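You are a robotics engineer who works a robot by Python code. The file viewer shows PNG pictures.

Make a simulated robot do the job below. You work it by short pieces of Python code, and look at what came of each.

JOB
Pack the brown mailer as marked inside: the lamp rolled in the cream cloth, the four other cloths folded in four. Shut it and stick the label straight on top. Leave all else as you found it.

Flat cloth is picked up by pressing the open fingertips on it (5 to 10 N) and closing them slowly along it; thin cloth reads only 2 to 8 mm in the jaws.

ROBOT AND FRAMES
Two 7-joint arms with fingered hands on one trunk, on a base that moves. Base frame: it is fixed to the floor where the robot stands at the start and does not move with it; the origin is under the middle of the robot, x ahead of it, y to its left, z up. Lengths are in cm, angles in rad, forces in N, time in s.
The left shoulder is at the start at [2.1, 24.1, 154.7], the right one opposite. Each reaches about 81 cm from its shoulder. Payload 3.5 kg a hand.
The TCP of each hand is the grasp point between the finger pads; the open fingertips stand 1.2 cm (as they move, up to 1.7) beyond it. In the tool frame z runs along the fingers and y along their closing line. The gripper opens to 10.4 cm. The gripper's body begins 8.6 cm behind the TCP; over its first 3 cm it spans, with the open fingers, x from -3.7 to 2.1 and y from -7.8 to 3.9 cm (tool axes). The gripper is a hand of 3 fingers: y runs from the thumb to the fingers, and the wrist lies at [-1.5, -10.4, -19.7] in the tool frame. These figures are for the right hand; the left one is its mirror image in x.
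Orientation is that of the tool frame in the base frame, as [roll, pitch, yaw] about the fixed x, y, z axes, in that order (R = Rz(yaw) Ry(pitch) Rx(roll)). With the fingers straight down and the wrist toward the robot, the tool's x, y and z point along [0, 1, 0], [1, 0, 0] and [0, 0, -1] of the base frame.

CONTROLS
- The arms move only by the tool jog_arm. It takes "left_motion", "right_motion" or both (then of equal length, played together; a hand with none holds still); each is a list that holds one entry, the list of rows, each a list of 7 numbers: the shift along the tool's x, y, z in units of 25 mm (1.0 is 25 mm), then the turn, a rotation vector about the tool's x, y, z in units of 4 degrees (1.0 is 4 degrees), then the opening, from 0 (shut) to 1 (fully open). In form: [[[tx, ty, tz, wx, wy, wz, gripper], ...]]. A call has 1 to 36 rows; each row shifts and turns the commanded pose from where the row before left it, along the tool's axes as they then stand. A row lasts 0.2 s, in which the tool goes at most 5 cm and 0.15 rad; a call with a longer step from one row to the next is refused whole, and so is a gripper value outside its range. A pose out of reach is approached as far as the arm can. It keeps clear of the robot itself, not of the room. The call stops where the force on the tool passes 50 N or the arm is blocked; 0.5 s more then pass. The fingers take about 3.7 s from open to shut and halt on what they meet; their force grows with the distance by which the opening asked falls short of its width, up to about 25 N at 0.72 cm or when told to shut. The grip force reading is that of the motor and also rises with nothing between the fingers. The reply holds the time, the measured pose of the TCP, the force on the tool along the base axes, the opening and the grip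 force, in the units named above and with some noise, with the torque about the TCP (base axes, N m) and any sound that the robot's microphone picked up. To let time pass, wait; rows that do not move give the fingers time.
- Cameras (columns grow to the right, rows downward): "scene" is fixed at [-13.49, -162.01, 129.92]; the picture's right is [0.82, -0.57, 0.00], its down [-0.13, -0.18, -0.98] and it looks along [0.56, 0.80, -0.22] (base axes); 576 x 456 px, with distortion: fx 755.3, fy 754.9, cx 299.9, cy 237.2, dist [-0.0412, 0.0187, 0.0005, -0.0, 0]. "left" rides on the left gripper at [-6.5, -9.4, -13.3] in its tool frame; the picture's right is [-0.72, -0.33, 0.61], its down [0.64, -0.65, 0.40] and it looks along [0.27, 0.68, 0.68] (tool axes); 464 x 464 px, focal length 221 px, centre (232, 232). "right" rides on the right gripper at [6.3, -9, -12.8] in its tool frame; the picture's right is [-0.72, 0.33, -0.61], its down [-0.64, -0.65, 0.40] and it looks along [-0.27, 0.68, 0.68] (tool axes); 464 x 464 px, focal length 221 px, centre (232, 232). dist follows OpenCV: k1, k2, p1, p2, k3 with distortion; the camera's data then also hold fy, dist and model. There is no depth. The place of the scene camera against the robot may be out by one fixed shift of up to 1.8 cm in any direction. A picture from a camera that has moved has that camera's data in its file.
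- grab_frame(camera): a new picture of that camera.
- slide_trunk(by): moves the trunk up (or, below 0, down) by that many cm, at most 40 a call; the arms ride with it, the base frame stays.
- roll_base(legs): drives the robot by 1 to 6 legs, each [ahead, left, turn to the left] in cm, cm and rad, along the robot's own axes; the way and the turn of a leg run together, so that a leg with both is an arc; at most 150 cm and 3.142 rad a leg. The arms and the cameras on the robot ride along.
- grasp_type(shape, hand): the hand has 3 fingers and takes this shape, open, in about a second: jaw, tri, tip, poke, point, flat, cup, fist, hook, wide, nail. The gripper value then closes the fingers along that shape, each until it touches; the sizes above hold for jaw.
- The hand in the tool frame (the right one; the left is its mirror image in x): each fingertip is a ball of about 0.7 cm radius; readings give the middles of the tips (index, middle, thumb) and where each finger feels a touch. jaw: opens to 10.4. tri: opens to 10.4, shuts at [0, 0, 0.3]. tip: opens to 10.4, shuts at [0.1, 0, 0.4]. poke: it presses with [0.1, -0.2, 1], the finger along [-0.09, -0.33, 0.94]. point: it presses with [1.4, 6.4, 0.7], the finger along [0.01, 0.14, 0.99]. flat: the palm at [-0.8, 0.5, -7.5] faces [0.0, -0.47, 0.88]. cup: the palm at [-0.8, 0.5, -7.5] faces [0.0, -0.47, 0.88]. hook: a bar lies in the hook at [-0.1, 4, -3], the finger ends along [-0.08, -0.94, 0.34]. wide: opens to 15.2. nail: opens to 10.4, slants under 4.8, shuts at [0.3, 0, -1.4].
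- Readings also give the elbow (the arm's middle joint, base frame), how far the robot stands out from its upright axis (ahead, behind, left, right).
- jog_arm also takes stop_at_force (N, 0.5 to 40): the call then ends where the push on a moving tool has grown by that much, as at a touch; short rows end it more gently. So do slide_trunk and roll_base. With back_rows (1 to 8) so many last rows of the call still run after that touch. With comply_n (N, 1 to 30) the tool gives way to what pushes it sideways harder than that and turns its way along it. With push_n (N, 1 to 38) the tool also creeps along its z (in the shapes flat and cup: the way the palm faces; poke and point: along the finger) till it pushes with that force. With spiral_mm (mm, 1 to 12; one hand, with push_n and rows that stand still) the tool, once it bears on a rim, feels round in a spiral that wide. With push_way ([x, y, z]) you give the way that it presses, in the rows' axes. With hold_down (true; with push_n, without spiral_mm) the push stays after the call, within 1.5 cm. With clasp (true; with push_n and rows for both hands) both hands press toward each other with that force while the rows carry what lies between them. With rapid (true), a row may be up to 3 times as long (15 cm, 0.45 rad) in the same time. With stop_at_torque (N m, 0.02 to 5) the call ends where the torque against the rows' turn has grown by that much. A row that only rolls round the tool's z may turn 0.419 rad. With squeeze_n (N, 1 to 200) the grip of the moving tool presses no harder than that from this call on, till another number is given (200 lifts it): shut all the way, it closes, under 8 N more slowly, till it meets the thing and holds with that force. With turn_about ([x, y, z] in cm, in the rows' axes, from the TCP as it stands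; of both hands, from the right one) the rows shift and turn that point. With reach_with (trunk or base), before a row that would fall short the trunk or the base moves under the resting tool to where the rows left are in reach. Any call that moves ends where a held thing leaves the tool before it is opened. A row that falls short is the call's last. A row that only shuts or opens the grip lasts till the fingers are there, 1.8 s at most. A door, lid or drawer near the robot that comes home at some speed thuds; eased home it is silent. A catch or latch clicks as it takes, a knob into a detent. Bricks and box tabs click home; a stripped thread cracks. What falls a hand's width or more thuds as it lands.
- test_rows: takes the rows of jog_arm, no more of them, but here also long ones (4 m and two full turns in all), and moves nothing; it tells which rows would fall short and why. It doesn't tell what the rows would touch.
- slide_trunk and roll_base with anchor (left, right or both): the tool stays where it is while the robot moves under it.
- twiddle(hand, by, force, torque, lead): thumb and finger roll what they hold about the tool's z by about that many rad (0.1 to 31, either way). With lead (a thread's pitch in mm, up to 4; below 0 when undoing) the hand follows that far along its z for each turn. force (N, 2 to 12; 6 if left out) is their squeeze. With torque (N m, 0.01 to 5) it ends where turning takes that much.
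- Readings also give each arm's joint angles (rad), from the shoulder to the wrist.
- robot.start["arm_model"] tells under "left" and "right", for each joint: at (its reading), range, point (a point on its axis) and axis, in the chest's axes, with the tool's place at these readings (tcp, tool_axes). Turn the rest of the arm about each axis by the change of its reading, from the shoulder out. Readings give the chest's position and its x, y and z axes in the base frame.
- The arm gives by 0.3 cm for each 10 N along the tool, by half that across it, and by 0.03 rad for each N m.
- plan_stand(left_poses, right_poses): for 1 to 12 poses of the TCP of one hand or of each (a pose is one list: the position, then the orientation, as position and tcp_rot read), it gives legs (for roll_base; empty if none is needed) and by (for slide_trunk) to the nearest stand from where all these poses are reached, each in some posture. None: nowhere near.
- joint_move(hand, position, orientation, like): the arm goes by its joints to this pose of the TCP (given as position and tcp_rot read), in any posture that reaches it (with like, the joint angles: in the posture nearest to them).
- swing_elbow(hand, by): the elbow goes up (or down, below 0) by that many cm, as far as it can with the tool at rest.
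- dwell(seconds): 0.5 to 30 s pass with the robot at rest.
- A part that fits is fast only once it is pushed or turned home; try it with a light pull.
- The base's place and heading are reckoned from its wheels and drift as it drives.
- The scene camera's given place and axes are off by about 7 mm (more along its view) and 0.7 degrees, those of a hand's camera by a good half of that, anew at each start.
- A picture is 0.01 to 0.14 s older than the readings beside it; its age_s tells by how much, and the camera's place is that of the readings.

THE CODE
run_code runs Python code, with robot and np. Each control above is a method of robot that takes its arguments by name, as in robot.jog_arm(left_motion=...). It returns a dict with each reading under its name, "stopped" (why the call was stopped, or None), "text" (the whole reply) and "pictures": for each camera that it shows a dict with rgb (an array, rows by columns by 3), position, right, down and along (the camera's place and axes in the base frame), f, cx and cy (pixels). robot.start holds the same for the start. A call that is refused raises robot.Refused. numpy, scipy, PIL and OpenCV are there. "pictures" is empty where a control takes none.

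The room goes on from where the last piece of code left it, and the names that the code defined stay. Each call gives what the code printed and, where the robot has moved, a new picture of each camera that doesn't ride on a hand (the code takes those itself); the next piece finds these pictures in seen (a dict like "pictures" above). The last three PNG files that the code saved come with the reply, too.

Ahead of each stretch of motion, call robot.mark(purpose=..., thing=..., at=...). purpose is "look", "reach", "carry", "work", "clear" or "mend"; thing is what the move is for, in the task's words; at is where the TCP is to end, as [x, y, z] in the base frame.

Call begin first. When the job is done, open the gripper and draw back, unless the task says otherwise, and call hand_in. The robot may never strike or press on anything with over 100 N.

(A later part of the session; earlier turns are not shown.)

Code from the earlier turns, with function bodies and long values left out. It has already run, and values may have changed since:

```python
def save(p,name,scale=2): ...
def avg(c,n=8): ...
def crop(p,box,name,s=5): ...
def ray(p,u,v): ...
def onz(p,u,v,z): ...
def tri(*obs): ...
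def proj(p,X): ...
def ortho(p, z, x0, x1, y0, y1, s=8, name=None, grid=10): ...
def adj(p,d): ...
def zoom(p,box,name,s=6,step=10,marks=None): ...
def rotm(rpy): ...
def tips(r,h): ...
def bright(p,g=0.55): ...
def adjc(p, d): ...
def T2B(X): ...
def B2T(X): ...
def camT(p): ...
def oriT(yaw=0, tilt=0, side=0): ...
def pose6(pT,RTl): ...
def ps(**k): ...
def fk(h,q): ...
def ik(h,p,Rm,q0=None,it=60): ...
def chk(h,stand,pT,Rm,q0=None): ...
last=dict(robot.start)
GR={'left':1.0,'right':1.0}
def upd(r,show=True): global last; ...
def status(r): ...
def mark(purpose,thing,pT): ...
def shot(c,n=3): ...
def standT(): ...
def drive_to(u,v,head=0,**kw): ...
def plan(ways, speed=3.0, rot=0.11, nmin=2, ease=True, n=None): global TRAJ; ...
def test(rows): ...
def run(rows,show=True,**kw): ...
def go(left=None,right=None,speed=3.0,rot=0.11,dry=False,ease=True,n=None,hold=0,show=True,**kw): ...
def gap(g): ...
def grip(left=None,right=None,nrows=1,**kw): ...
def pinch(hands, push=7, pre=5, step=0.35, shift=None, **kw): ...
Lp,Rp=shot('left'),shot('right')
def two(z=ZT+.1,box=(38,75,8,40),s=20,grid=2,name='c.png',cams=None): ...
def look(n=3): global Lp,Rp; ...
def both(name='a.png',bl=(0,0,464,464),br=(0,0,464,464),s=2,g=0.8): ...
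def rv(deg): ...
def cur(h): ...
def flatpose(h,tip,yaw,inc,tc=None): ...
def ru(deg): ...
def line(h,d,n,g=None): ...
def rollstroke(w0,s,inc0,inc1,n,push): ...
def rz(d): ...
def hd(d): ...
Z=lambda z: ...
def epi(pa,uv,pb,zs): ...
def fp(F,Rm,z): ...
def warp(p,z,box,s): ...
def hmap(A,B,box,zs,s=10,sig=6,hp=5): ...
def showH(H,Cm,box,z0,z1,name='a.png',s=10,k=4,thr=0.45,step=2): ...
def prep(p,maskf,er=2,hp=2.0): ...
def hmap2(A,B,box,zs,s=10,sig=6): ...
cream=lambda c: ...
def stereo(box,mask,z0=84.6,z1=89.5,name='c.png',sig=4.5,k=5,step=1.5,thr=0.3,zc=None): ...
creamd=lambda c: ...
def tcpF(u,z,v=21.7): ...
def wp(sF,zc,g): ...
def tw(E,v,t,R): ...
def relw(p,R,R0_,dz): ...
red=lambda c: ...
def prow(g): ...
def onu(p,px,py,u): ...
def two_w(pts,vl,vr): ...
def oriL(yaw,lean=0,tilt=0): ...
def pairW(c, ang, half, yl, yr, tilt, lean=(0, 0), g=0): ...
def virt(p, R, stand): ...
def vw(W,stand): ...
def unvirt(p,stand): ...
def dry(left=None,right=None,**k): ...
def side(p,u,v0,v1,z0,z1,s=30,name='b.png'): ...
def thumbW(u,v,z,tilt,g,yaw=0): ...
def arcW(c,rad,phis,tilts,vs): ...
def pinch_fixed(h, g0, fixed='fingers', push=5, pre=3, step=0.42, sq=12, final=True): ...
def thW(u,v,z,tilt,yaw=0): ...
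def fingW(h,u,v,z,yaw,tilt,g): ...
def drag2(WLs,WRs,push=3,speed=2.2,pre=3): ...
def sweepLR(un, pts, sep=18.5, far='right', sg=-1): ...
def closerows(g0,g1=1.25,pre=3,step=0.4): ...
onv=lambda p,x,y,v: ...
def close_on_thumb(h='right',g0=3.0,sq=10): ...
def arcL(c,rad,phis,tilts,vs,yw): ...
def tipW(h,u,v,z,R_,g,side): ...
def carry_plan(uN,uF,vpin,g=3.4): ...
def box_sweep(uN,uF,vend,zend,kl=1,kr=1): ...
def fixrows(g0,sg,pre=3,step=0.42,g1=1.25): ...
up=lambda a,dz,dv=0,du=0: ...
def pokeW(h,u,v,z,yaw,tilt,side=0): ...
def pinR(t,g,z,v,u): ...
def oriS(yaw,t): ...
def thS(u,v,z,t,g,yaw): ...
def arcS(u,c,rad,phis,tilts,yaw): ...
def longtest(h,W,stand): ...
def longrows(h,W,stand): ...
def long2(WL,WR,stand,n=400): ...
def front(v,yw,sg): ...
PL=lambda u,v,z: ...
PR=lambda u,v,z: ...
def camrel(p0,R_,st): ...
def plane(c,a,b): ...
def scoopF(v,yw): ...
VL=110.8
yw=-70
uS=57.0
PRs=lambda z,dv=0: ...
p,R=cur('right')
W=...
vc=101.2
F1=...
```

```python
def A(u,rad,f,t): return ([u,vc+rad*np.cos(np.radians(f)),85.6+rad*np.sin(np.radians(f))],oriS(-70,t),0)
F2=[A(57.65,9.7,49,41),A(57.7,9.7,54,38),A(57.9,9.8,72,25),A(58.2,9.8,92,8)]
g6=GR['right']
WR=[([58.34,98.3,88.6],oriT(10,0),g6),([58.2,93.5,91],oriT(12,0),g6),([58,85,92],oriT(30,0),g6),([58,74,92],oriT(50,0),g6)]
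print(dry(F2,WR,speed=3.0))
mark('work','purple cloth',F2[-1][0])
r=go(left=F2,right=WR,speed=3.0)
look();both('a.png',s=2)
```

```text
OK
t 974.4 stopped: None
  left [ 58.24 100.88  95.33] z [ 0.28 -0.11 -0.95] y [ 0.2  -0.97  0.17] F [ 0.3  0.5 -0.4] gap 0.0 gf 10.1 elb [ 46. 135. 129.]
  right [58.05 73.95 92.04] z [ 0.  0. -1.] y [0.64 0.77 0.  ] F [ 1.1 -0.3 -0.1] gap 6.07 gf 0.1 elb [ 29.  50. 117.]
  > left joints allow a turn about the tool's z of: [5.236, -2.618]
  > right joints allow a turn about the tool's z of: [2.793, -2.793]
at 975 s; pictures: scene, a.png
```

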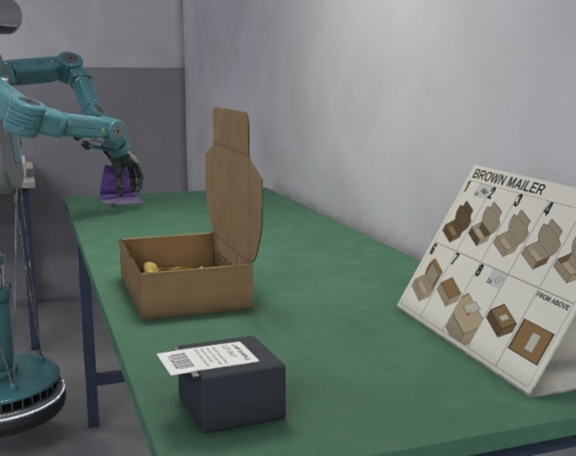

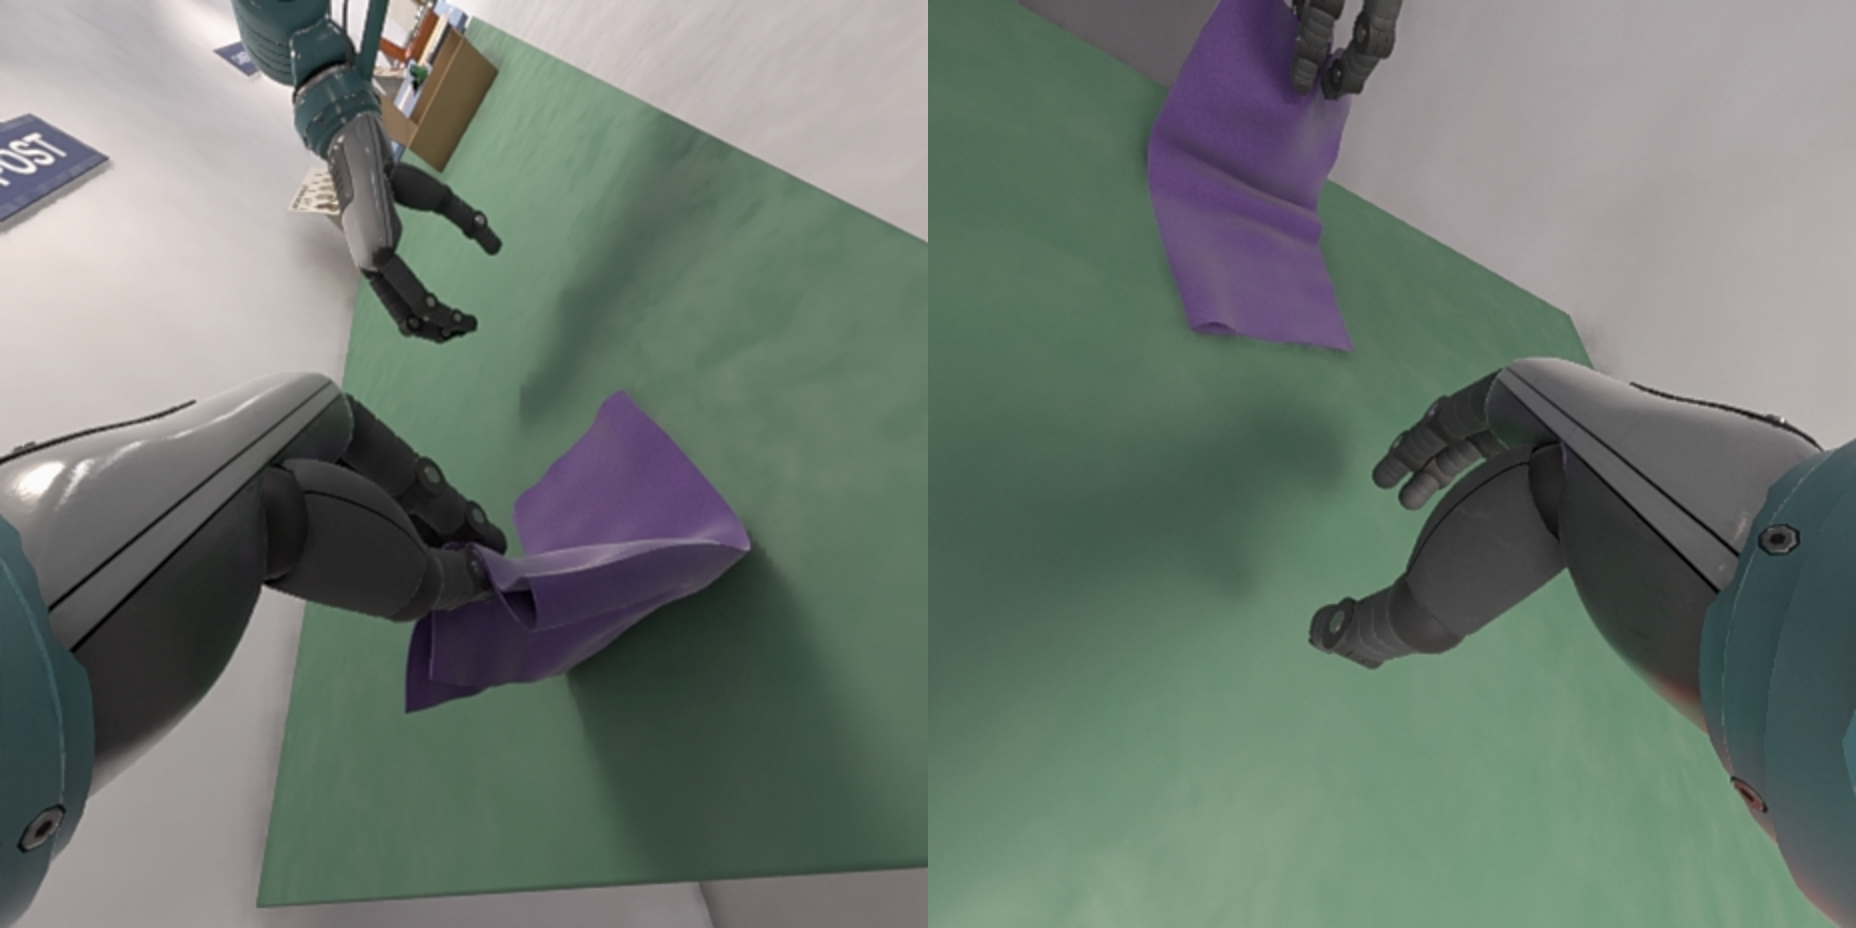

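```python
print(onz(Rp,133.5,165,85.3),onz(Rp,212.5,175,85.3), onz(Lp,310,196,85.6), onz(Lp,374,273,85.4), onz(Lp,284,337,85.3))
F3=[A(58.6,9.9,115,-5),A(58.9,10.0,135,-14),A(59.1,10.1,152,-20)]
mark('work','purple cloth',F3[-1][0])
r=go(left=F3,speed=2.2)
look();both('a.png',s=2)
```

```text
[54.12  88.457 85.3  ] [65.337 90.301 85.3  ] [53.797 88.885 85.6  ] [ 52.014 100.859  85.4  ] [ 63.324 102.572  85.3  ]
t 976.4 stopped: None
  left [59.03 92.31 90.36] z [ 0.28  0.36 -0.89] y [ 0.2  -0.93 -0.31] F [ 1.6  1.5 -0.4] gap 0.0 gf 10.3 elb [ 45. 113. 132.]
  right [58.04 73.99 92.06] z [-0.  0. -1.] y [0.64 0.77 0.  ] F [ 0.8 -0.6 -0.4] gap 6.07 gf 0.0 elb [ 30.  50. 117.]
  > left joints allow a turn about the tool's z of: [0.0, 0.0]
at 977 s; pictures: scene, a.png
```

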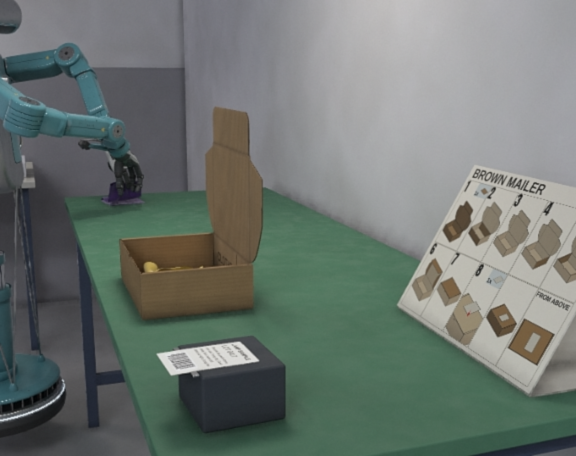

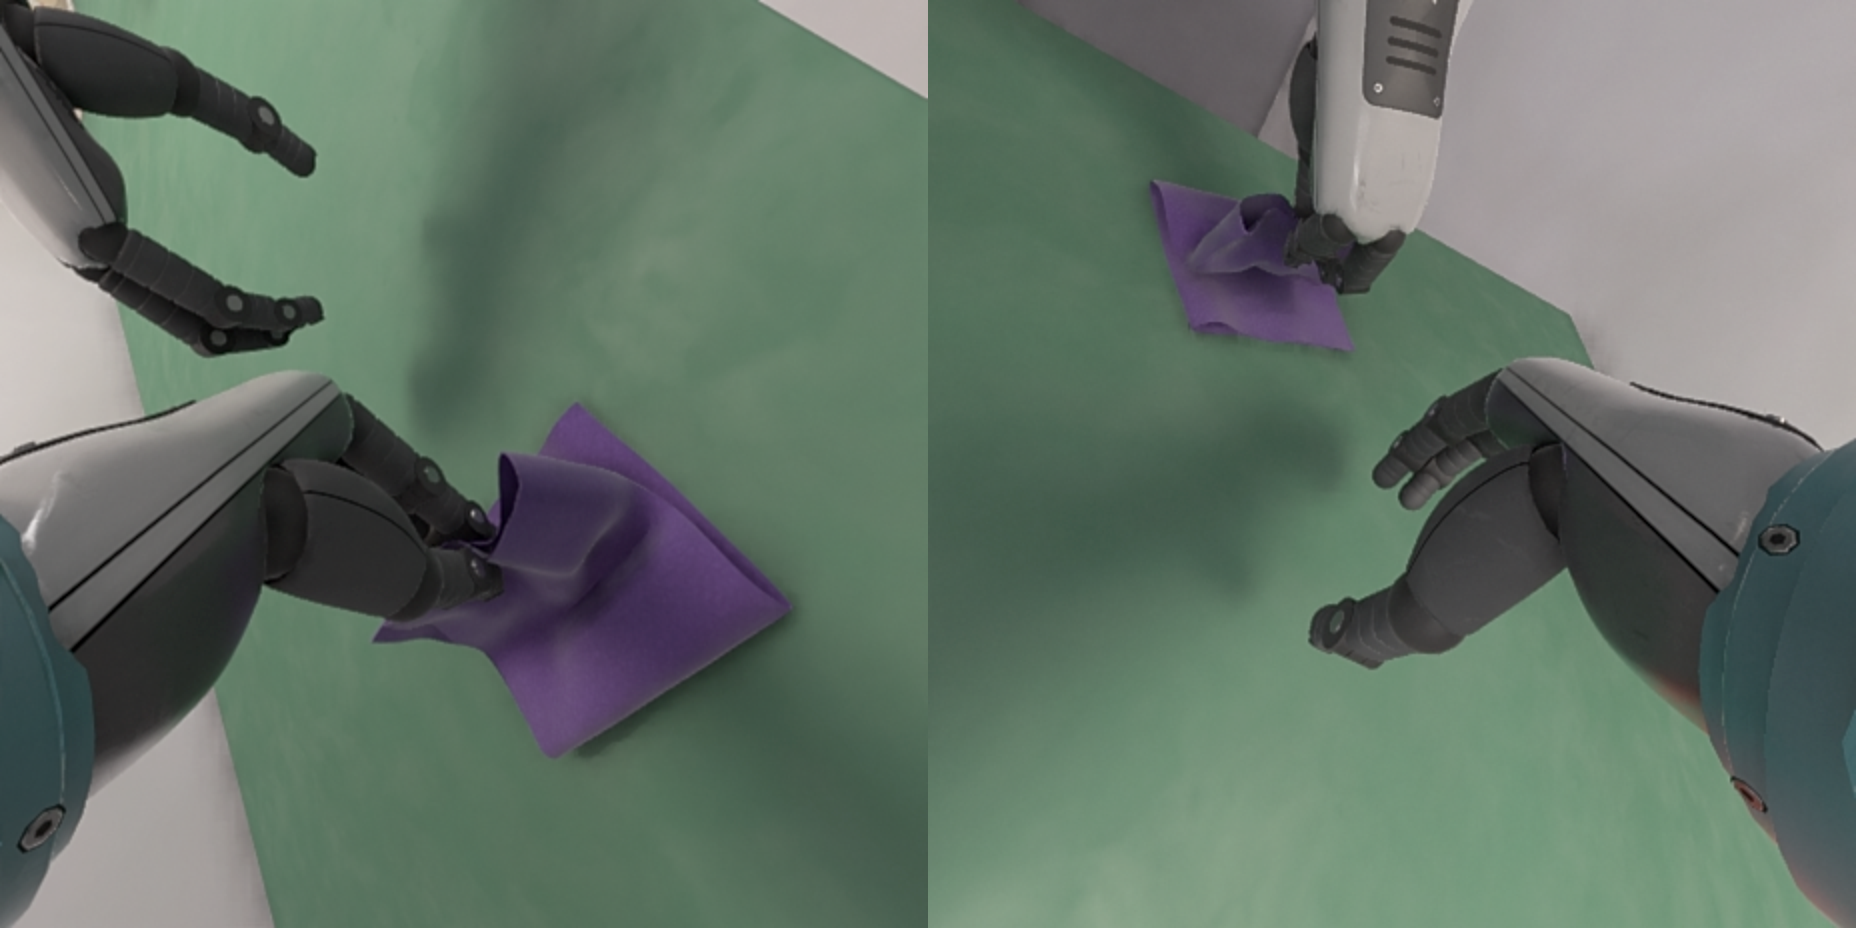

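```python
W=[([59.2,91.3,88.6],oriS(-70,-23),0),([59.25,90.8,87.3],oriS(-70,-24),0)]
mark('work','purple cloth',W[-1][0])
r=go(left=W,speed=1.2,stop_at_force=8)
look();both('a.png',s=2)
```

```text
t 978.7 stopped: None
  left [59.31 90.78 87.27] z [ 0.28  0.41 -0.87] y [ 0.2  -0.91 -0.37] F [1.9 2.  0.3] gap 0.0 gf 10.0 elb [ 46. 113. 126.]
  right [58.05 73.99 92.02] z [-0.  0. -1.] y [0.64 0.77 0.  ] F [ 0.7 -0.6 -0.1] gap 6.07 gf 0.0 elb [ 30.  50. 116.]
  > left joints allow a turn about the tool's z of: [0.0, 0.0]
at 979 s; pictures: scene, a.png
```

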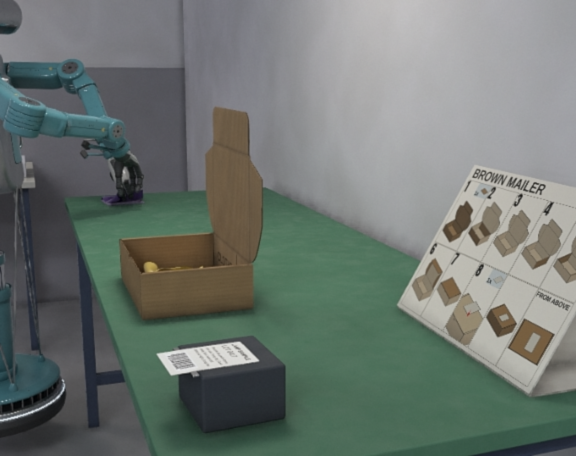

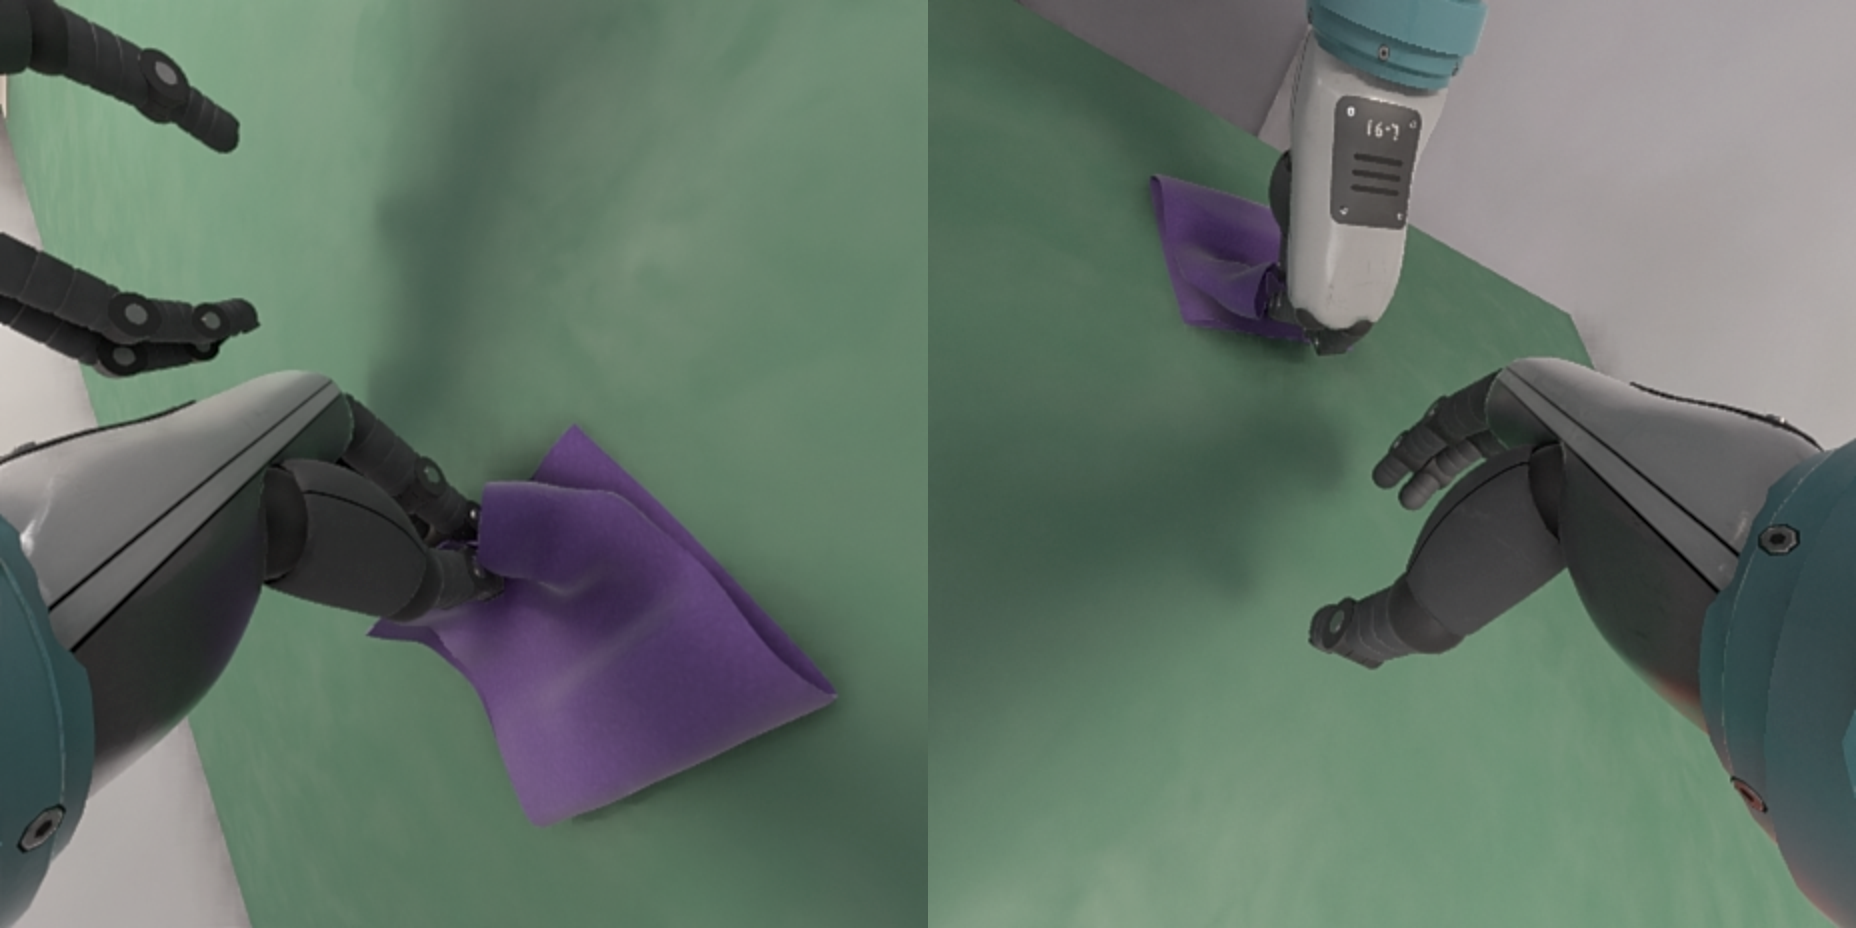

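```python
mark('clear','purple cloth',[59.5,88,91])
R_=oriS(-70,-24)
r=go(left=[([59.45,89.9,87.45],R_,gap(1.6)),([59.55,89.3,87.6],R_,gap(2.6))],n=7,hold=1,ease=False,show=False)
r=go(left=[([59.8,87.8,87.7],oriS(-70,-21),gap(2.8)),([59.8,87.3,89],oriS(-70,-18),gap(2.8)),([59,88.5,92.5],oriS(-72,-12),gap(3.0))],speed=1.5)
look();both('a.png',s=2)
two(85.6,(48,70,84,106),s=30,grid=2)
```

```text
t 982.3 stopped: None
  left [58.98 88.43 92.61] z [ 0.25  0.23 -0.94] y [ 0.18 -0.97 -0.19] F [ 1.5  1.  -0.7] gap 3.03 gf 0.1 elb [ 47. 120. 121.]
  right [58.04 73.98 92.04] z [-0.  0. -1.] y [0.64 0.77 0.  ] F [ 1.4 -0.5 -0.1] gap 6.07 gf 0.0 elb [ 30.  50. 116.]
  > left joints allow a turn about the tool's z of: [0.873, -1.745]
at 982 s; pictures: scene, a.png, c.png
```

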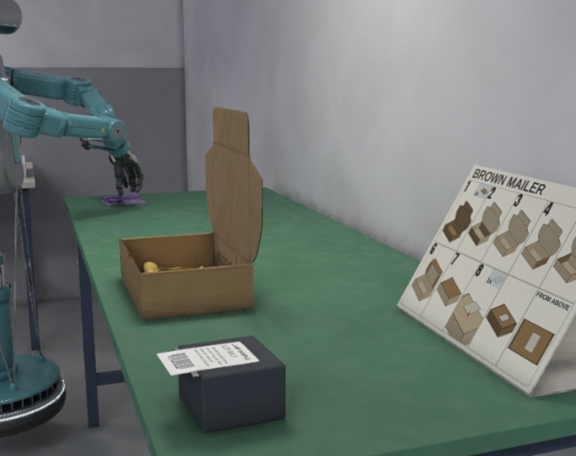

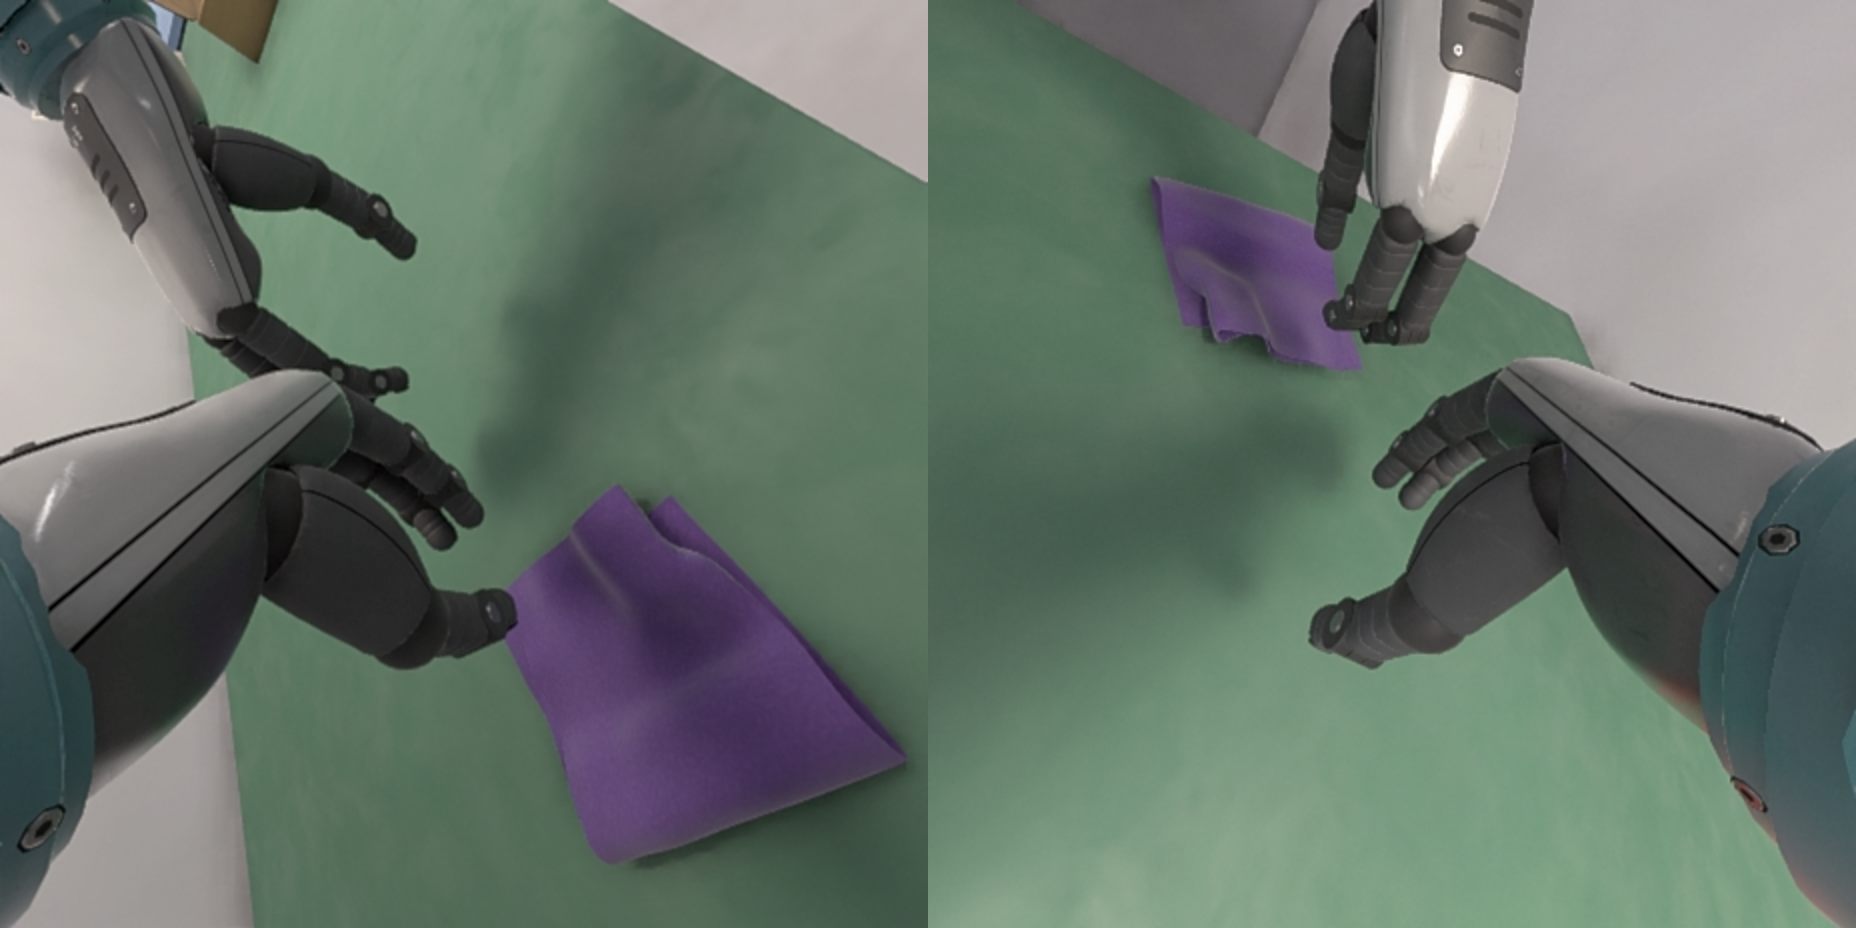

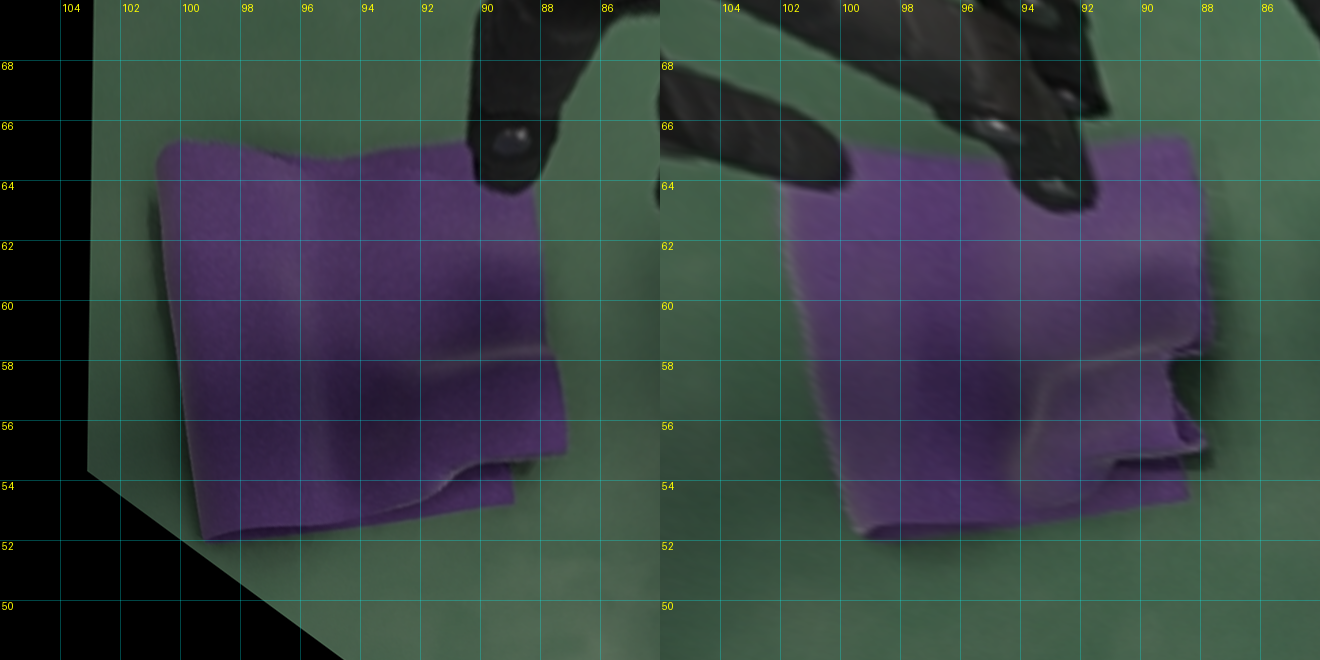

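```python
uN,uF=55.0,62.0
fN,fF=99.6,100.5
g=3.3
RL=oriL(-90,12,5);RR=oriL(90,7,-7)
aL=tipW('left',uN,fN-3.3,86.6,RL,g,'fingers');aR=tipW('right',uF,fF-3.3,86.85,RR,g,'thumb')
print(aL[0],aR[0])
up=lambda a,dz,du=0,dv=0:(list(np.array(a[0])+[du,dv,dz]),a[1],a[2])
WL=[([56,94.5,92.5],oriL(-83,13,-3),gap(g)),up(aL,3.8),up(aL,2.0)]
WR=[([61.5,84,92],oriL(72,4,-3),gap(4.6)),up(aR,4.0,0.2,-2.5),up(aR,2.0)]
print(dry(WL,WR))
mark('reach','purple cloth',aL[0])
r=go(left=WL,right=WR,speed=3.0,stop_at_force=None) if False else go(left=WL,right=WR,speed=3.0)
look();both('a.png',s=2)
two(85.6,(48,70,84,106),s=30,grid=2)
print([B2T(t).round(2) for t in tips(last,'left')]);print([B2T(t).round(2) for t in tips(last,'right')])
```

```text
[np.float64(54.97045387045639), np.float64(98.69148594443911), np.float64(86.73900361066941)] [np.float64(62.00372827940595), np.float64(99.66464279424063), np.float64(86.81963560093766)]
OK
t 985.1 stopped: None
  left [55.02 98.76 88.66] z [ 0.2  -0.09 -0.97] y [-0.02 -1.    0.09] F [ 1.   0.5 -0.6] gap 3.34 gf 0.1 elb [ 45. 135. 119.]
  right [61.95 99.6  88.7 ] z [ 0.12 -0.12 -0.99] y [ 0.01  0.99 -0.12] F [ 0.9 -0.2 -0.3] gap 3.19 gf 0.1 elb [ 44.  70. 112.]
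  > left joints allow a turn about the tool's z of: [0.0, 0.0]
  > right joints allow a turn about the tool's z of: [1.396, -0.873]
[array([54.48, 96.3 , 88.27]), array([56.1 , 96.33, 88.67]), array([ 55.17, 101.08,  88.14])]
[array([ 61.39, 101.92,  87.9 ]), array([ 63.16, 101.95,  88.19]), array([61.96, 97.21, 88.68])]
at 985 s; pictures: scene, a.png, c.png
```

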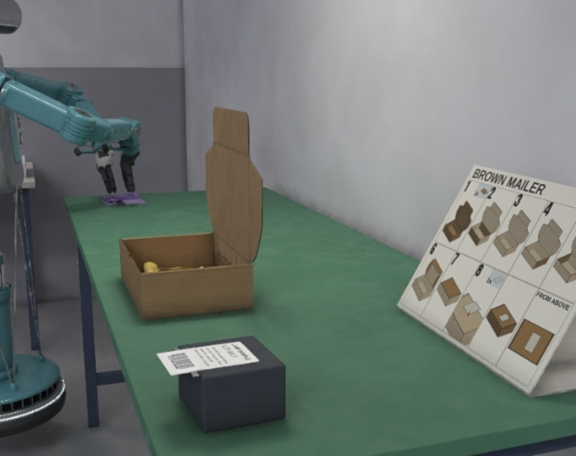

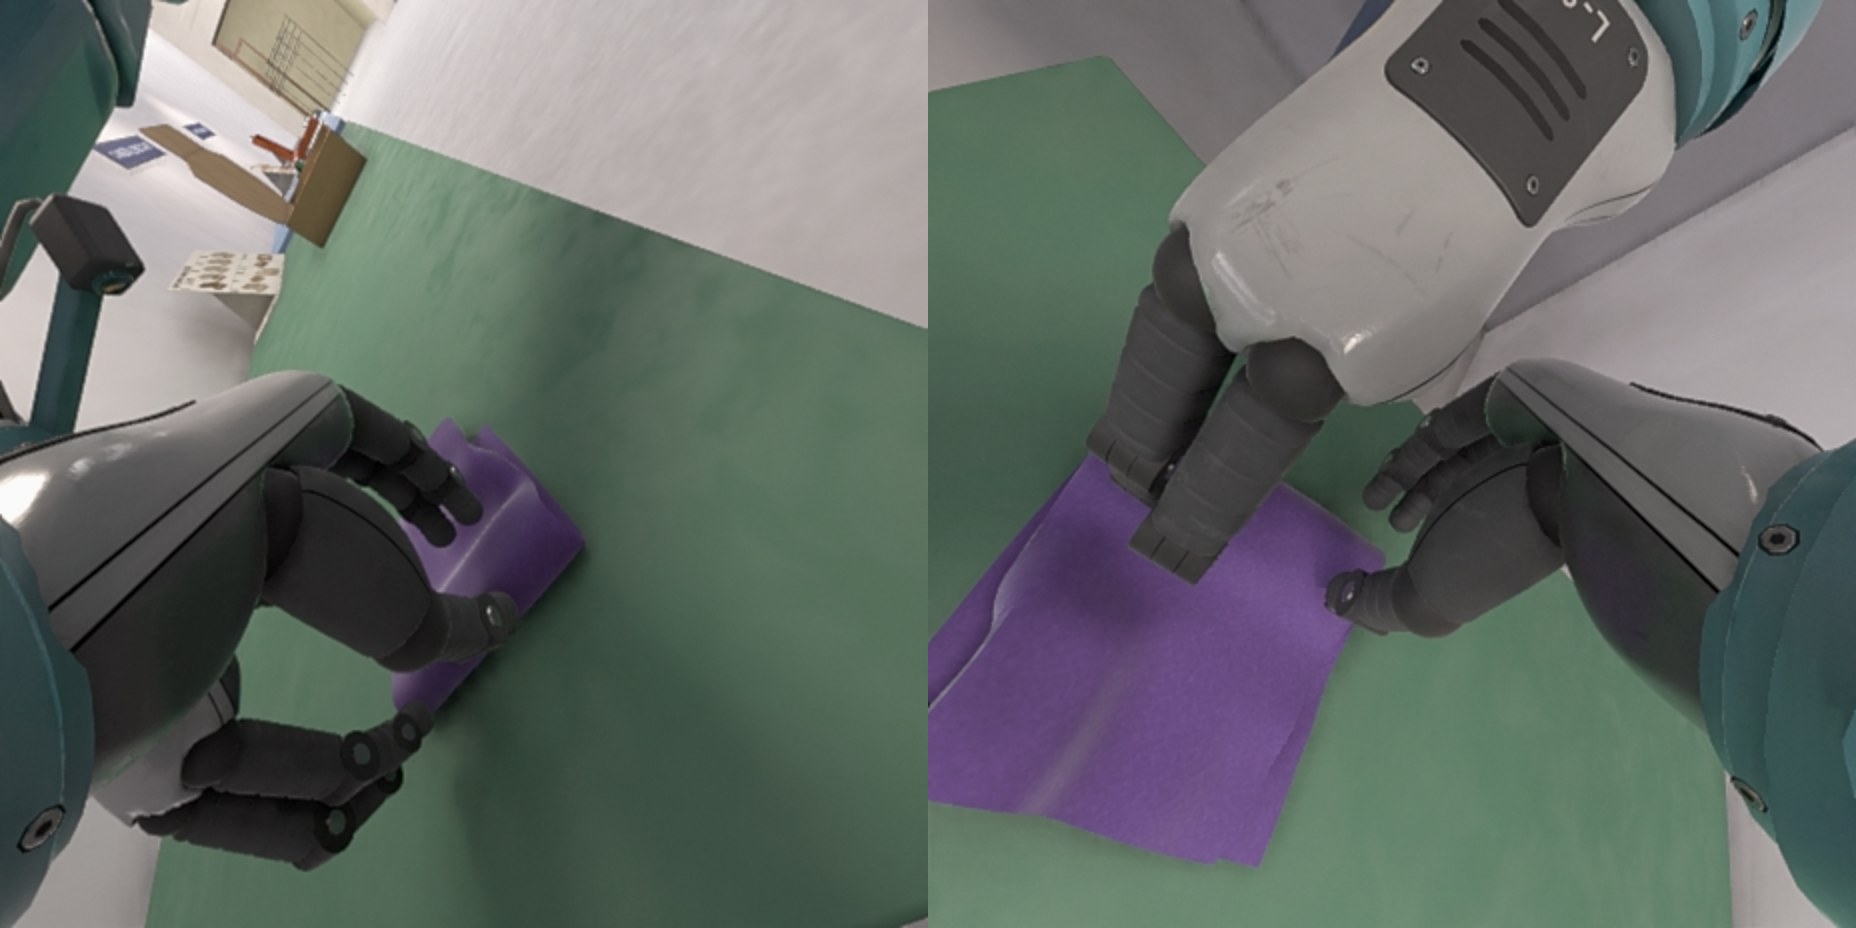

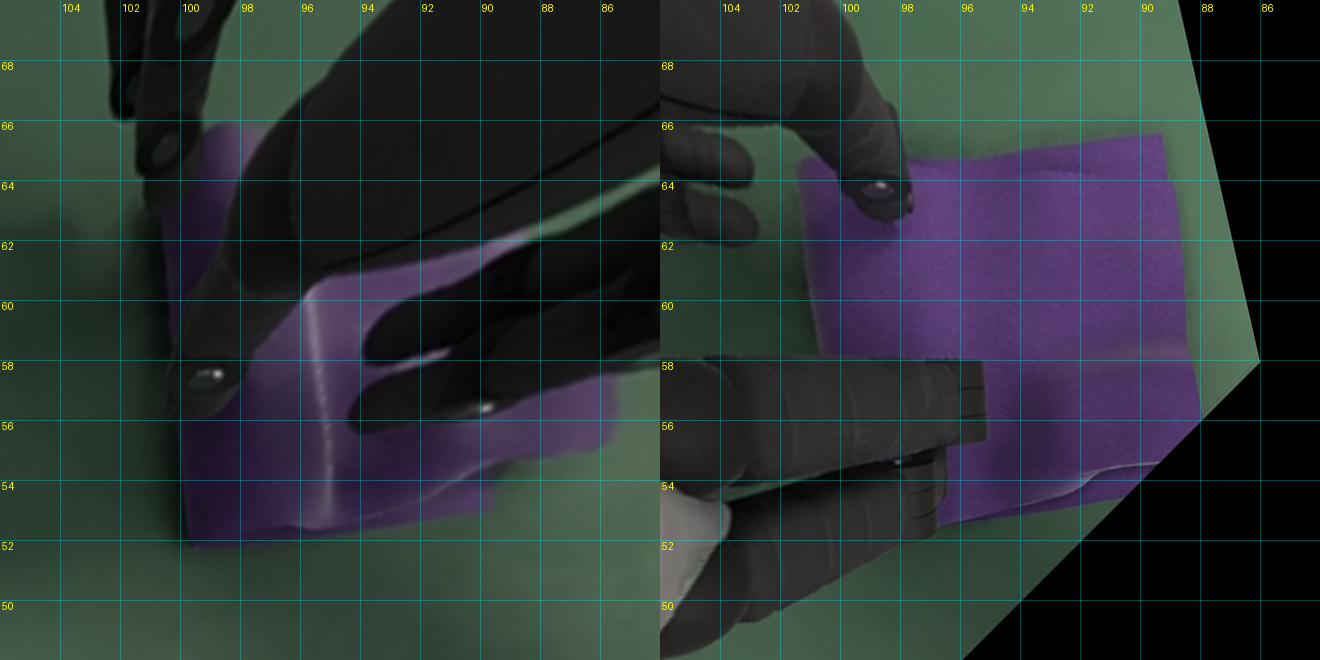

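```python
mark('reach','purple cloth',aL[0])
r=go(left=[up(aL,-0.15,0,0.3)],right=[up(aR,-0.25,0,0.15)],speed=0.8,stop_at_force=5)
mark('work','purple cloth',np.array(aL[0])-[0,1,0])
rl=fixrows(3.3,+1);rr_=fixrows(3.3,-1)
r=run({'left':rl,'right':rr_},push_n=4,squeeze_n=10)
print([B2T(t).round(2) for t in tips(last,'left')]);print([B2T(t).round(2) for t in tips(last,'right')])
look();both('a.png',(120,180,360,420),(120,180,360,420),s=4)
```

```text
t 986.5 stopped: None
  left [54.93 98.92 86.65] z [ 0.2  -0.09 -0.97] y [-0.02 -1.    0.09] F [0.8 0.3 0. ] gap 3.34 gf 0.0 elb [ 44. 135. 118.]
  right [62.02 99.82 86.65] z [ 0.12 -0.12 -0.98] y [ 0.02  0.99 -0.12] F [ 0.4 -0.2  1.8] gap 3.19 gf 0.0 elb [ 43.  71. 111.]
  > right_touch: [[0.95, 2.48, 1.17], -, -]
  > left joints allow a turn about the tool's z of: [0.0, -2.443]
  > right joints allow a turn about the tool's z of: [1.396, -0.873]
t 988.6 stopped: None
  left [55.08 97.8  86.09] z [ 0.2  -0.09 -0.97] y [-0.02 -1.    0.09] F [0.3 0.9 3. ] gap 1.94 gf 9.3 elb [ 45. 134. 117.]
  right [62.03 98.82 86.28] z [ 0.12 -0.12 -0.98] y [ 0.02  0.99 -0.12] F [0.5 1.4 2.1] gap 1.59 gf 9.0 elb [ 43.  70. 111.]
  > left_touch: [-, -, [-0.34, -1.52, 1.09]]
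  > right_touch: [[0.97, 0.93, 0.99], -, -]
  > left joints allow a turn about the tool's z of: [0.0, -2.269]
  > right joints allow a turn about the tool's z of: [1.396, -0.873]
[array([54.45, 96.56, 85.95]), array([56.28, 96.29, 86.34]), array([55.09, 99.03, 85.96])]
[array([61.51, 99.83, 85.92]), array([ 63.09, 100.12,  86.16]), array([61.89, 98.37, 86.32])]
at 989 s; pictures: scene, a.png
```

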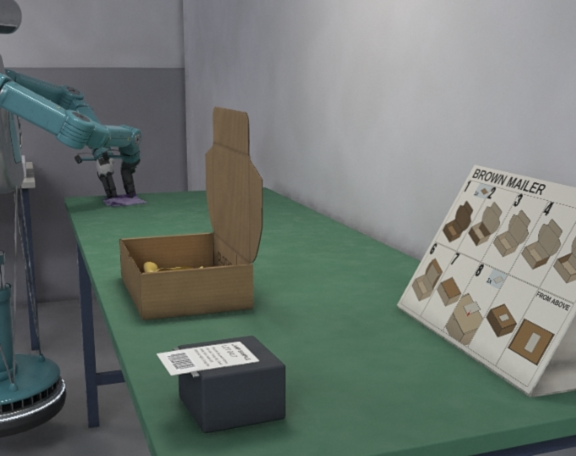

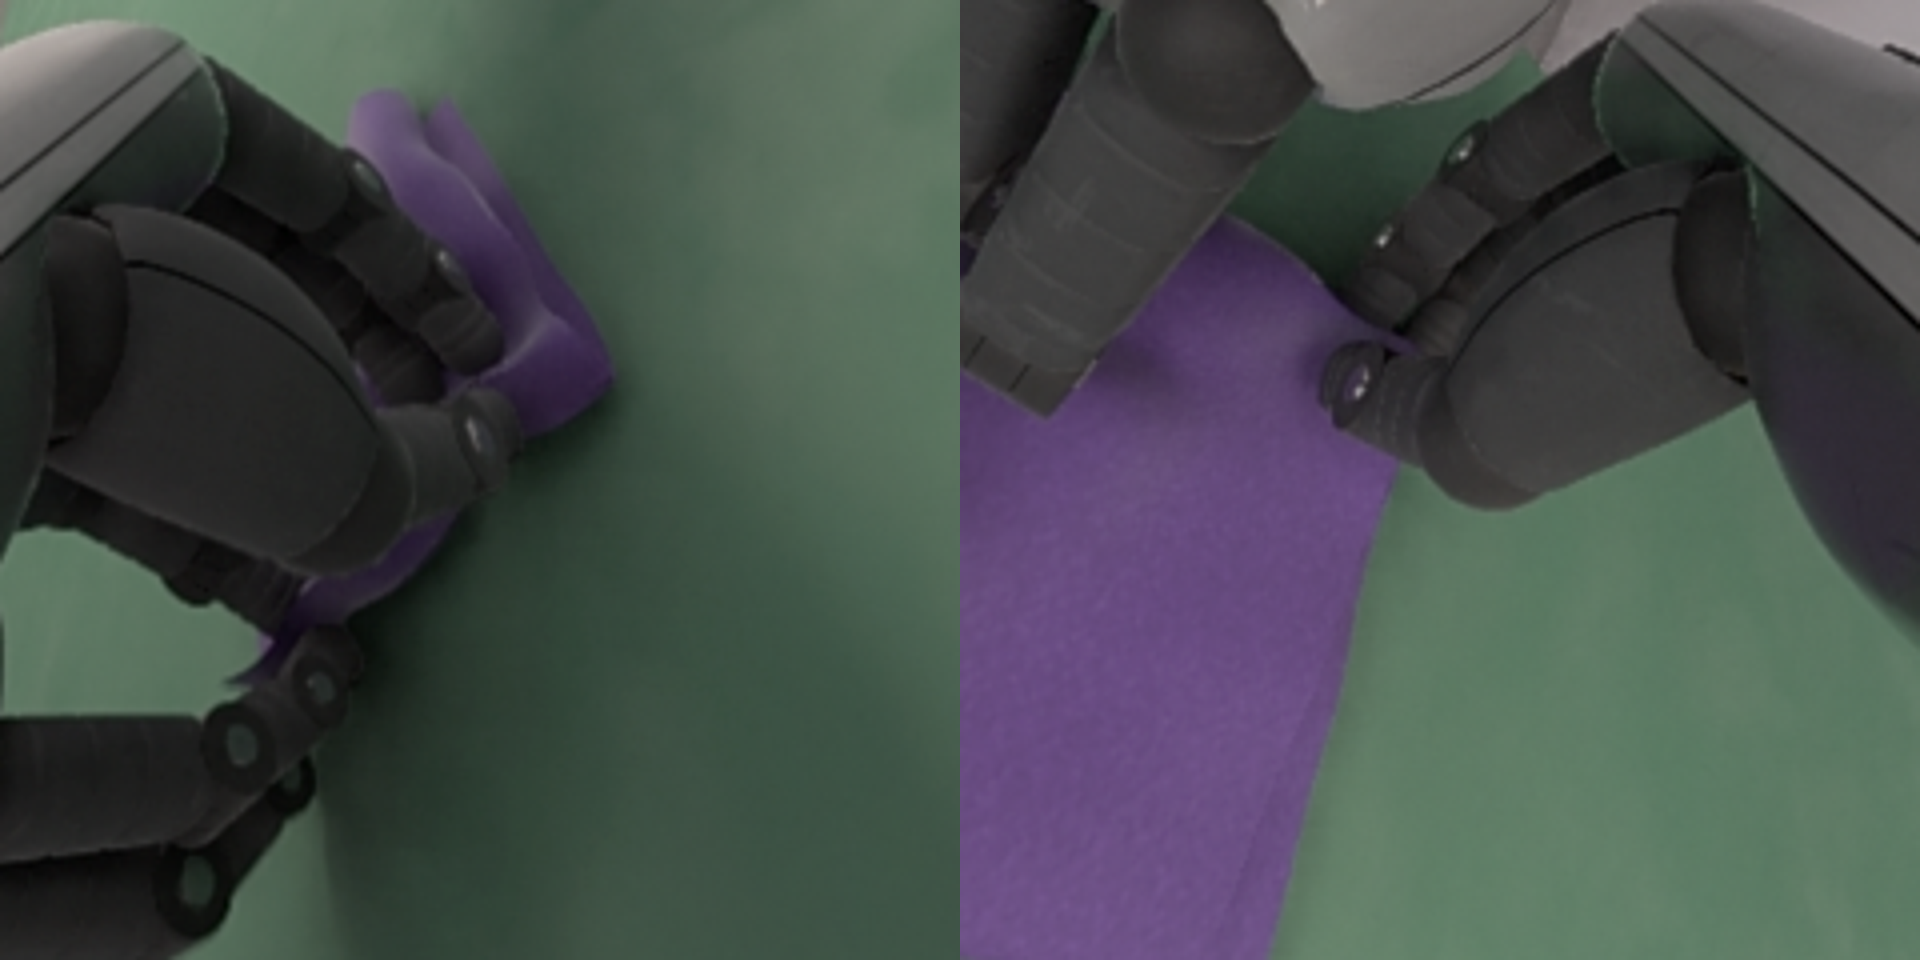

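```python
r=run({'left':[prow(0)]*3,'right':[prow(0)]*3},squeeze_n=10)
pL=cur('left')[0];pR=cur('right')[0]
mark('carry','purple cloth',[55,96,91])
r=go(left=[(pL+[0,-0.3,2],RL,0),([55,96.2,91],oriL(-90,12,2),0)],right=[(pR+[0,-0.4,2],RR,0),([62,96.6,91],oriL(90,7,-3),0)],speed=1.2)
look();both('a.png',s=2)
```

```text
t 989.9 stopped: None
  left [55.12 97.78 86.05] z [ 0.21 -0.09 -0.97] y [-0.02 -1.    0.09] F [0.8 1.6 3.7] gap 1.29 gf 10.3 elb [ 45. 134. 117.]
  right [62.   98.79 86.19] z [ 0.12 -0.12 -0.98] y [ 0.02  0.99 -0.12] F [-0.6  0.6  2.8] gap 0.94 gf 9.9 elb [ 43.  70. 111.]
  > left_mean force: [1.0, 1.08, 3.77]
  > right_mean force: [0.25, 1.02, 2.76]
  > right_touch: [[0.91, 0.89, 1.1], -, -]
  > left joints allow a turn about the tool's z of: [0.0, -2.269]
  > right joints allow a turn about the tool's z of: [1.396, -0.873]
t 991.4 stopped: stopped in row 5 (left hand): the held thing left the tool; the commanded pose is now the measured one
  left [55.08 97.18 89.11] z [ 0.21 -0.08 -0.97] y [-0.02 -1.    0.07] F [ 0.3  0.5 -0.8] gap 0.0 gf 1.2 elb [ 45. 134. 119.]
  right [62.05 97.83 89.2 ] z [ 0.12 -0.11 -0.99] y [ 0.01  0.99 -0.11] F [ 0.9  0.5 -0.1] gap 0.59 gf 4.4 elb [ 43.  68. 112.]
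  > left joints allow a turn about the tool's z of: [0.0, -2.443]
  > right joints allow a turn about the tool's z of: [1.571, -1.047]
  > stopped in row 5 (left hand): the held thing left the tool; the commanded pose is now the measured one
at 992 s; pictures: scene, a.png
```

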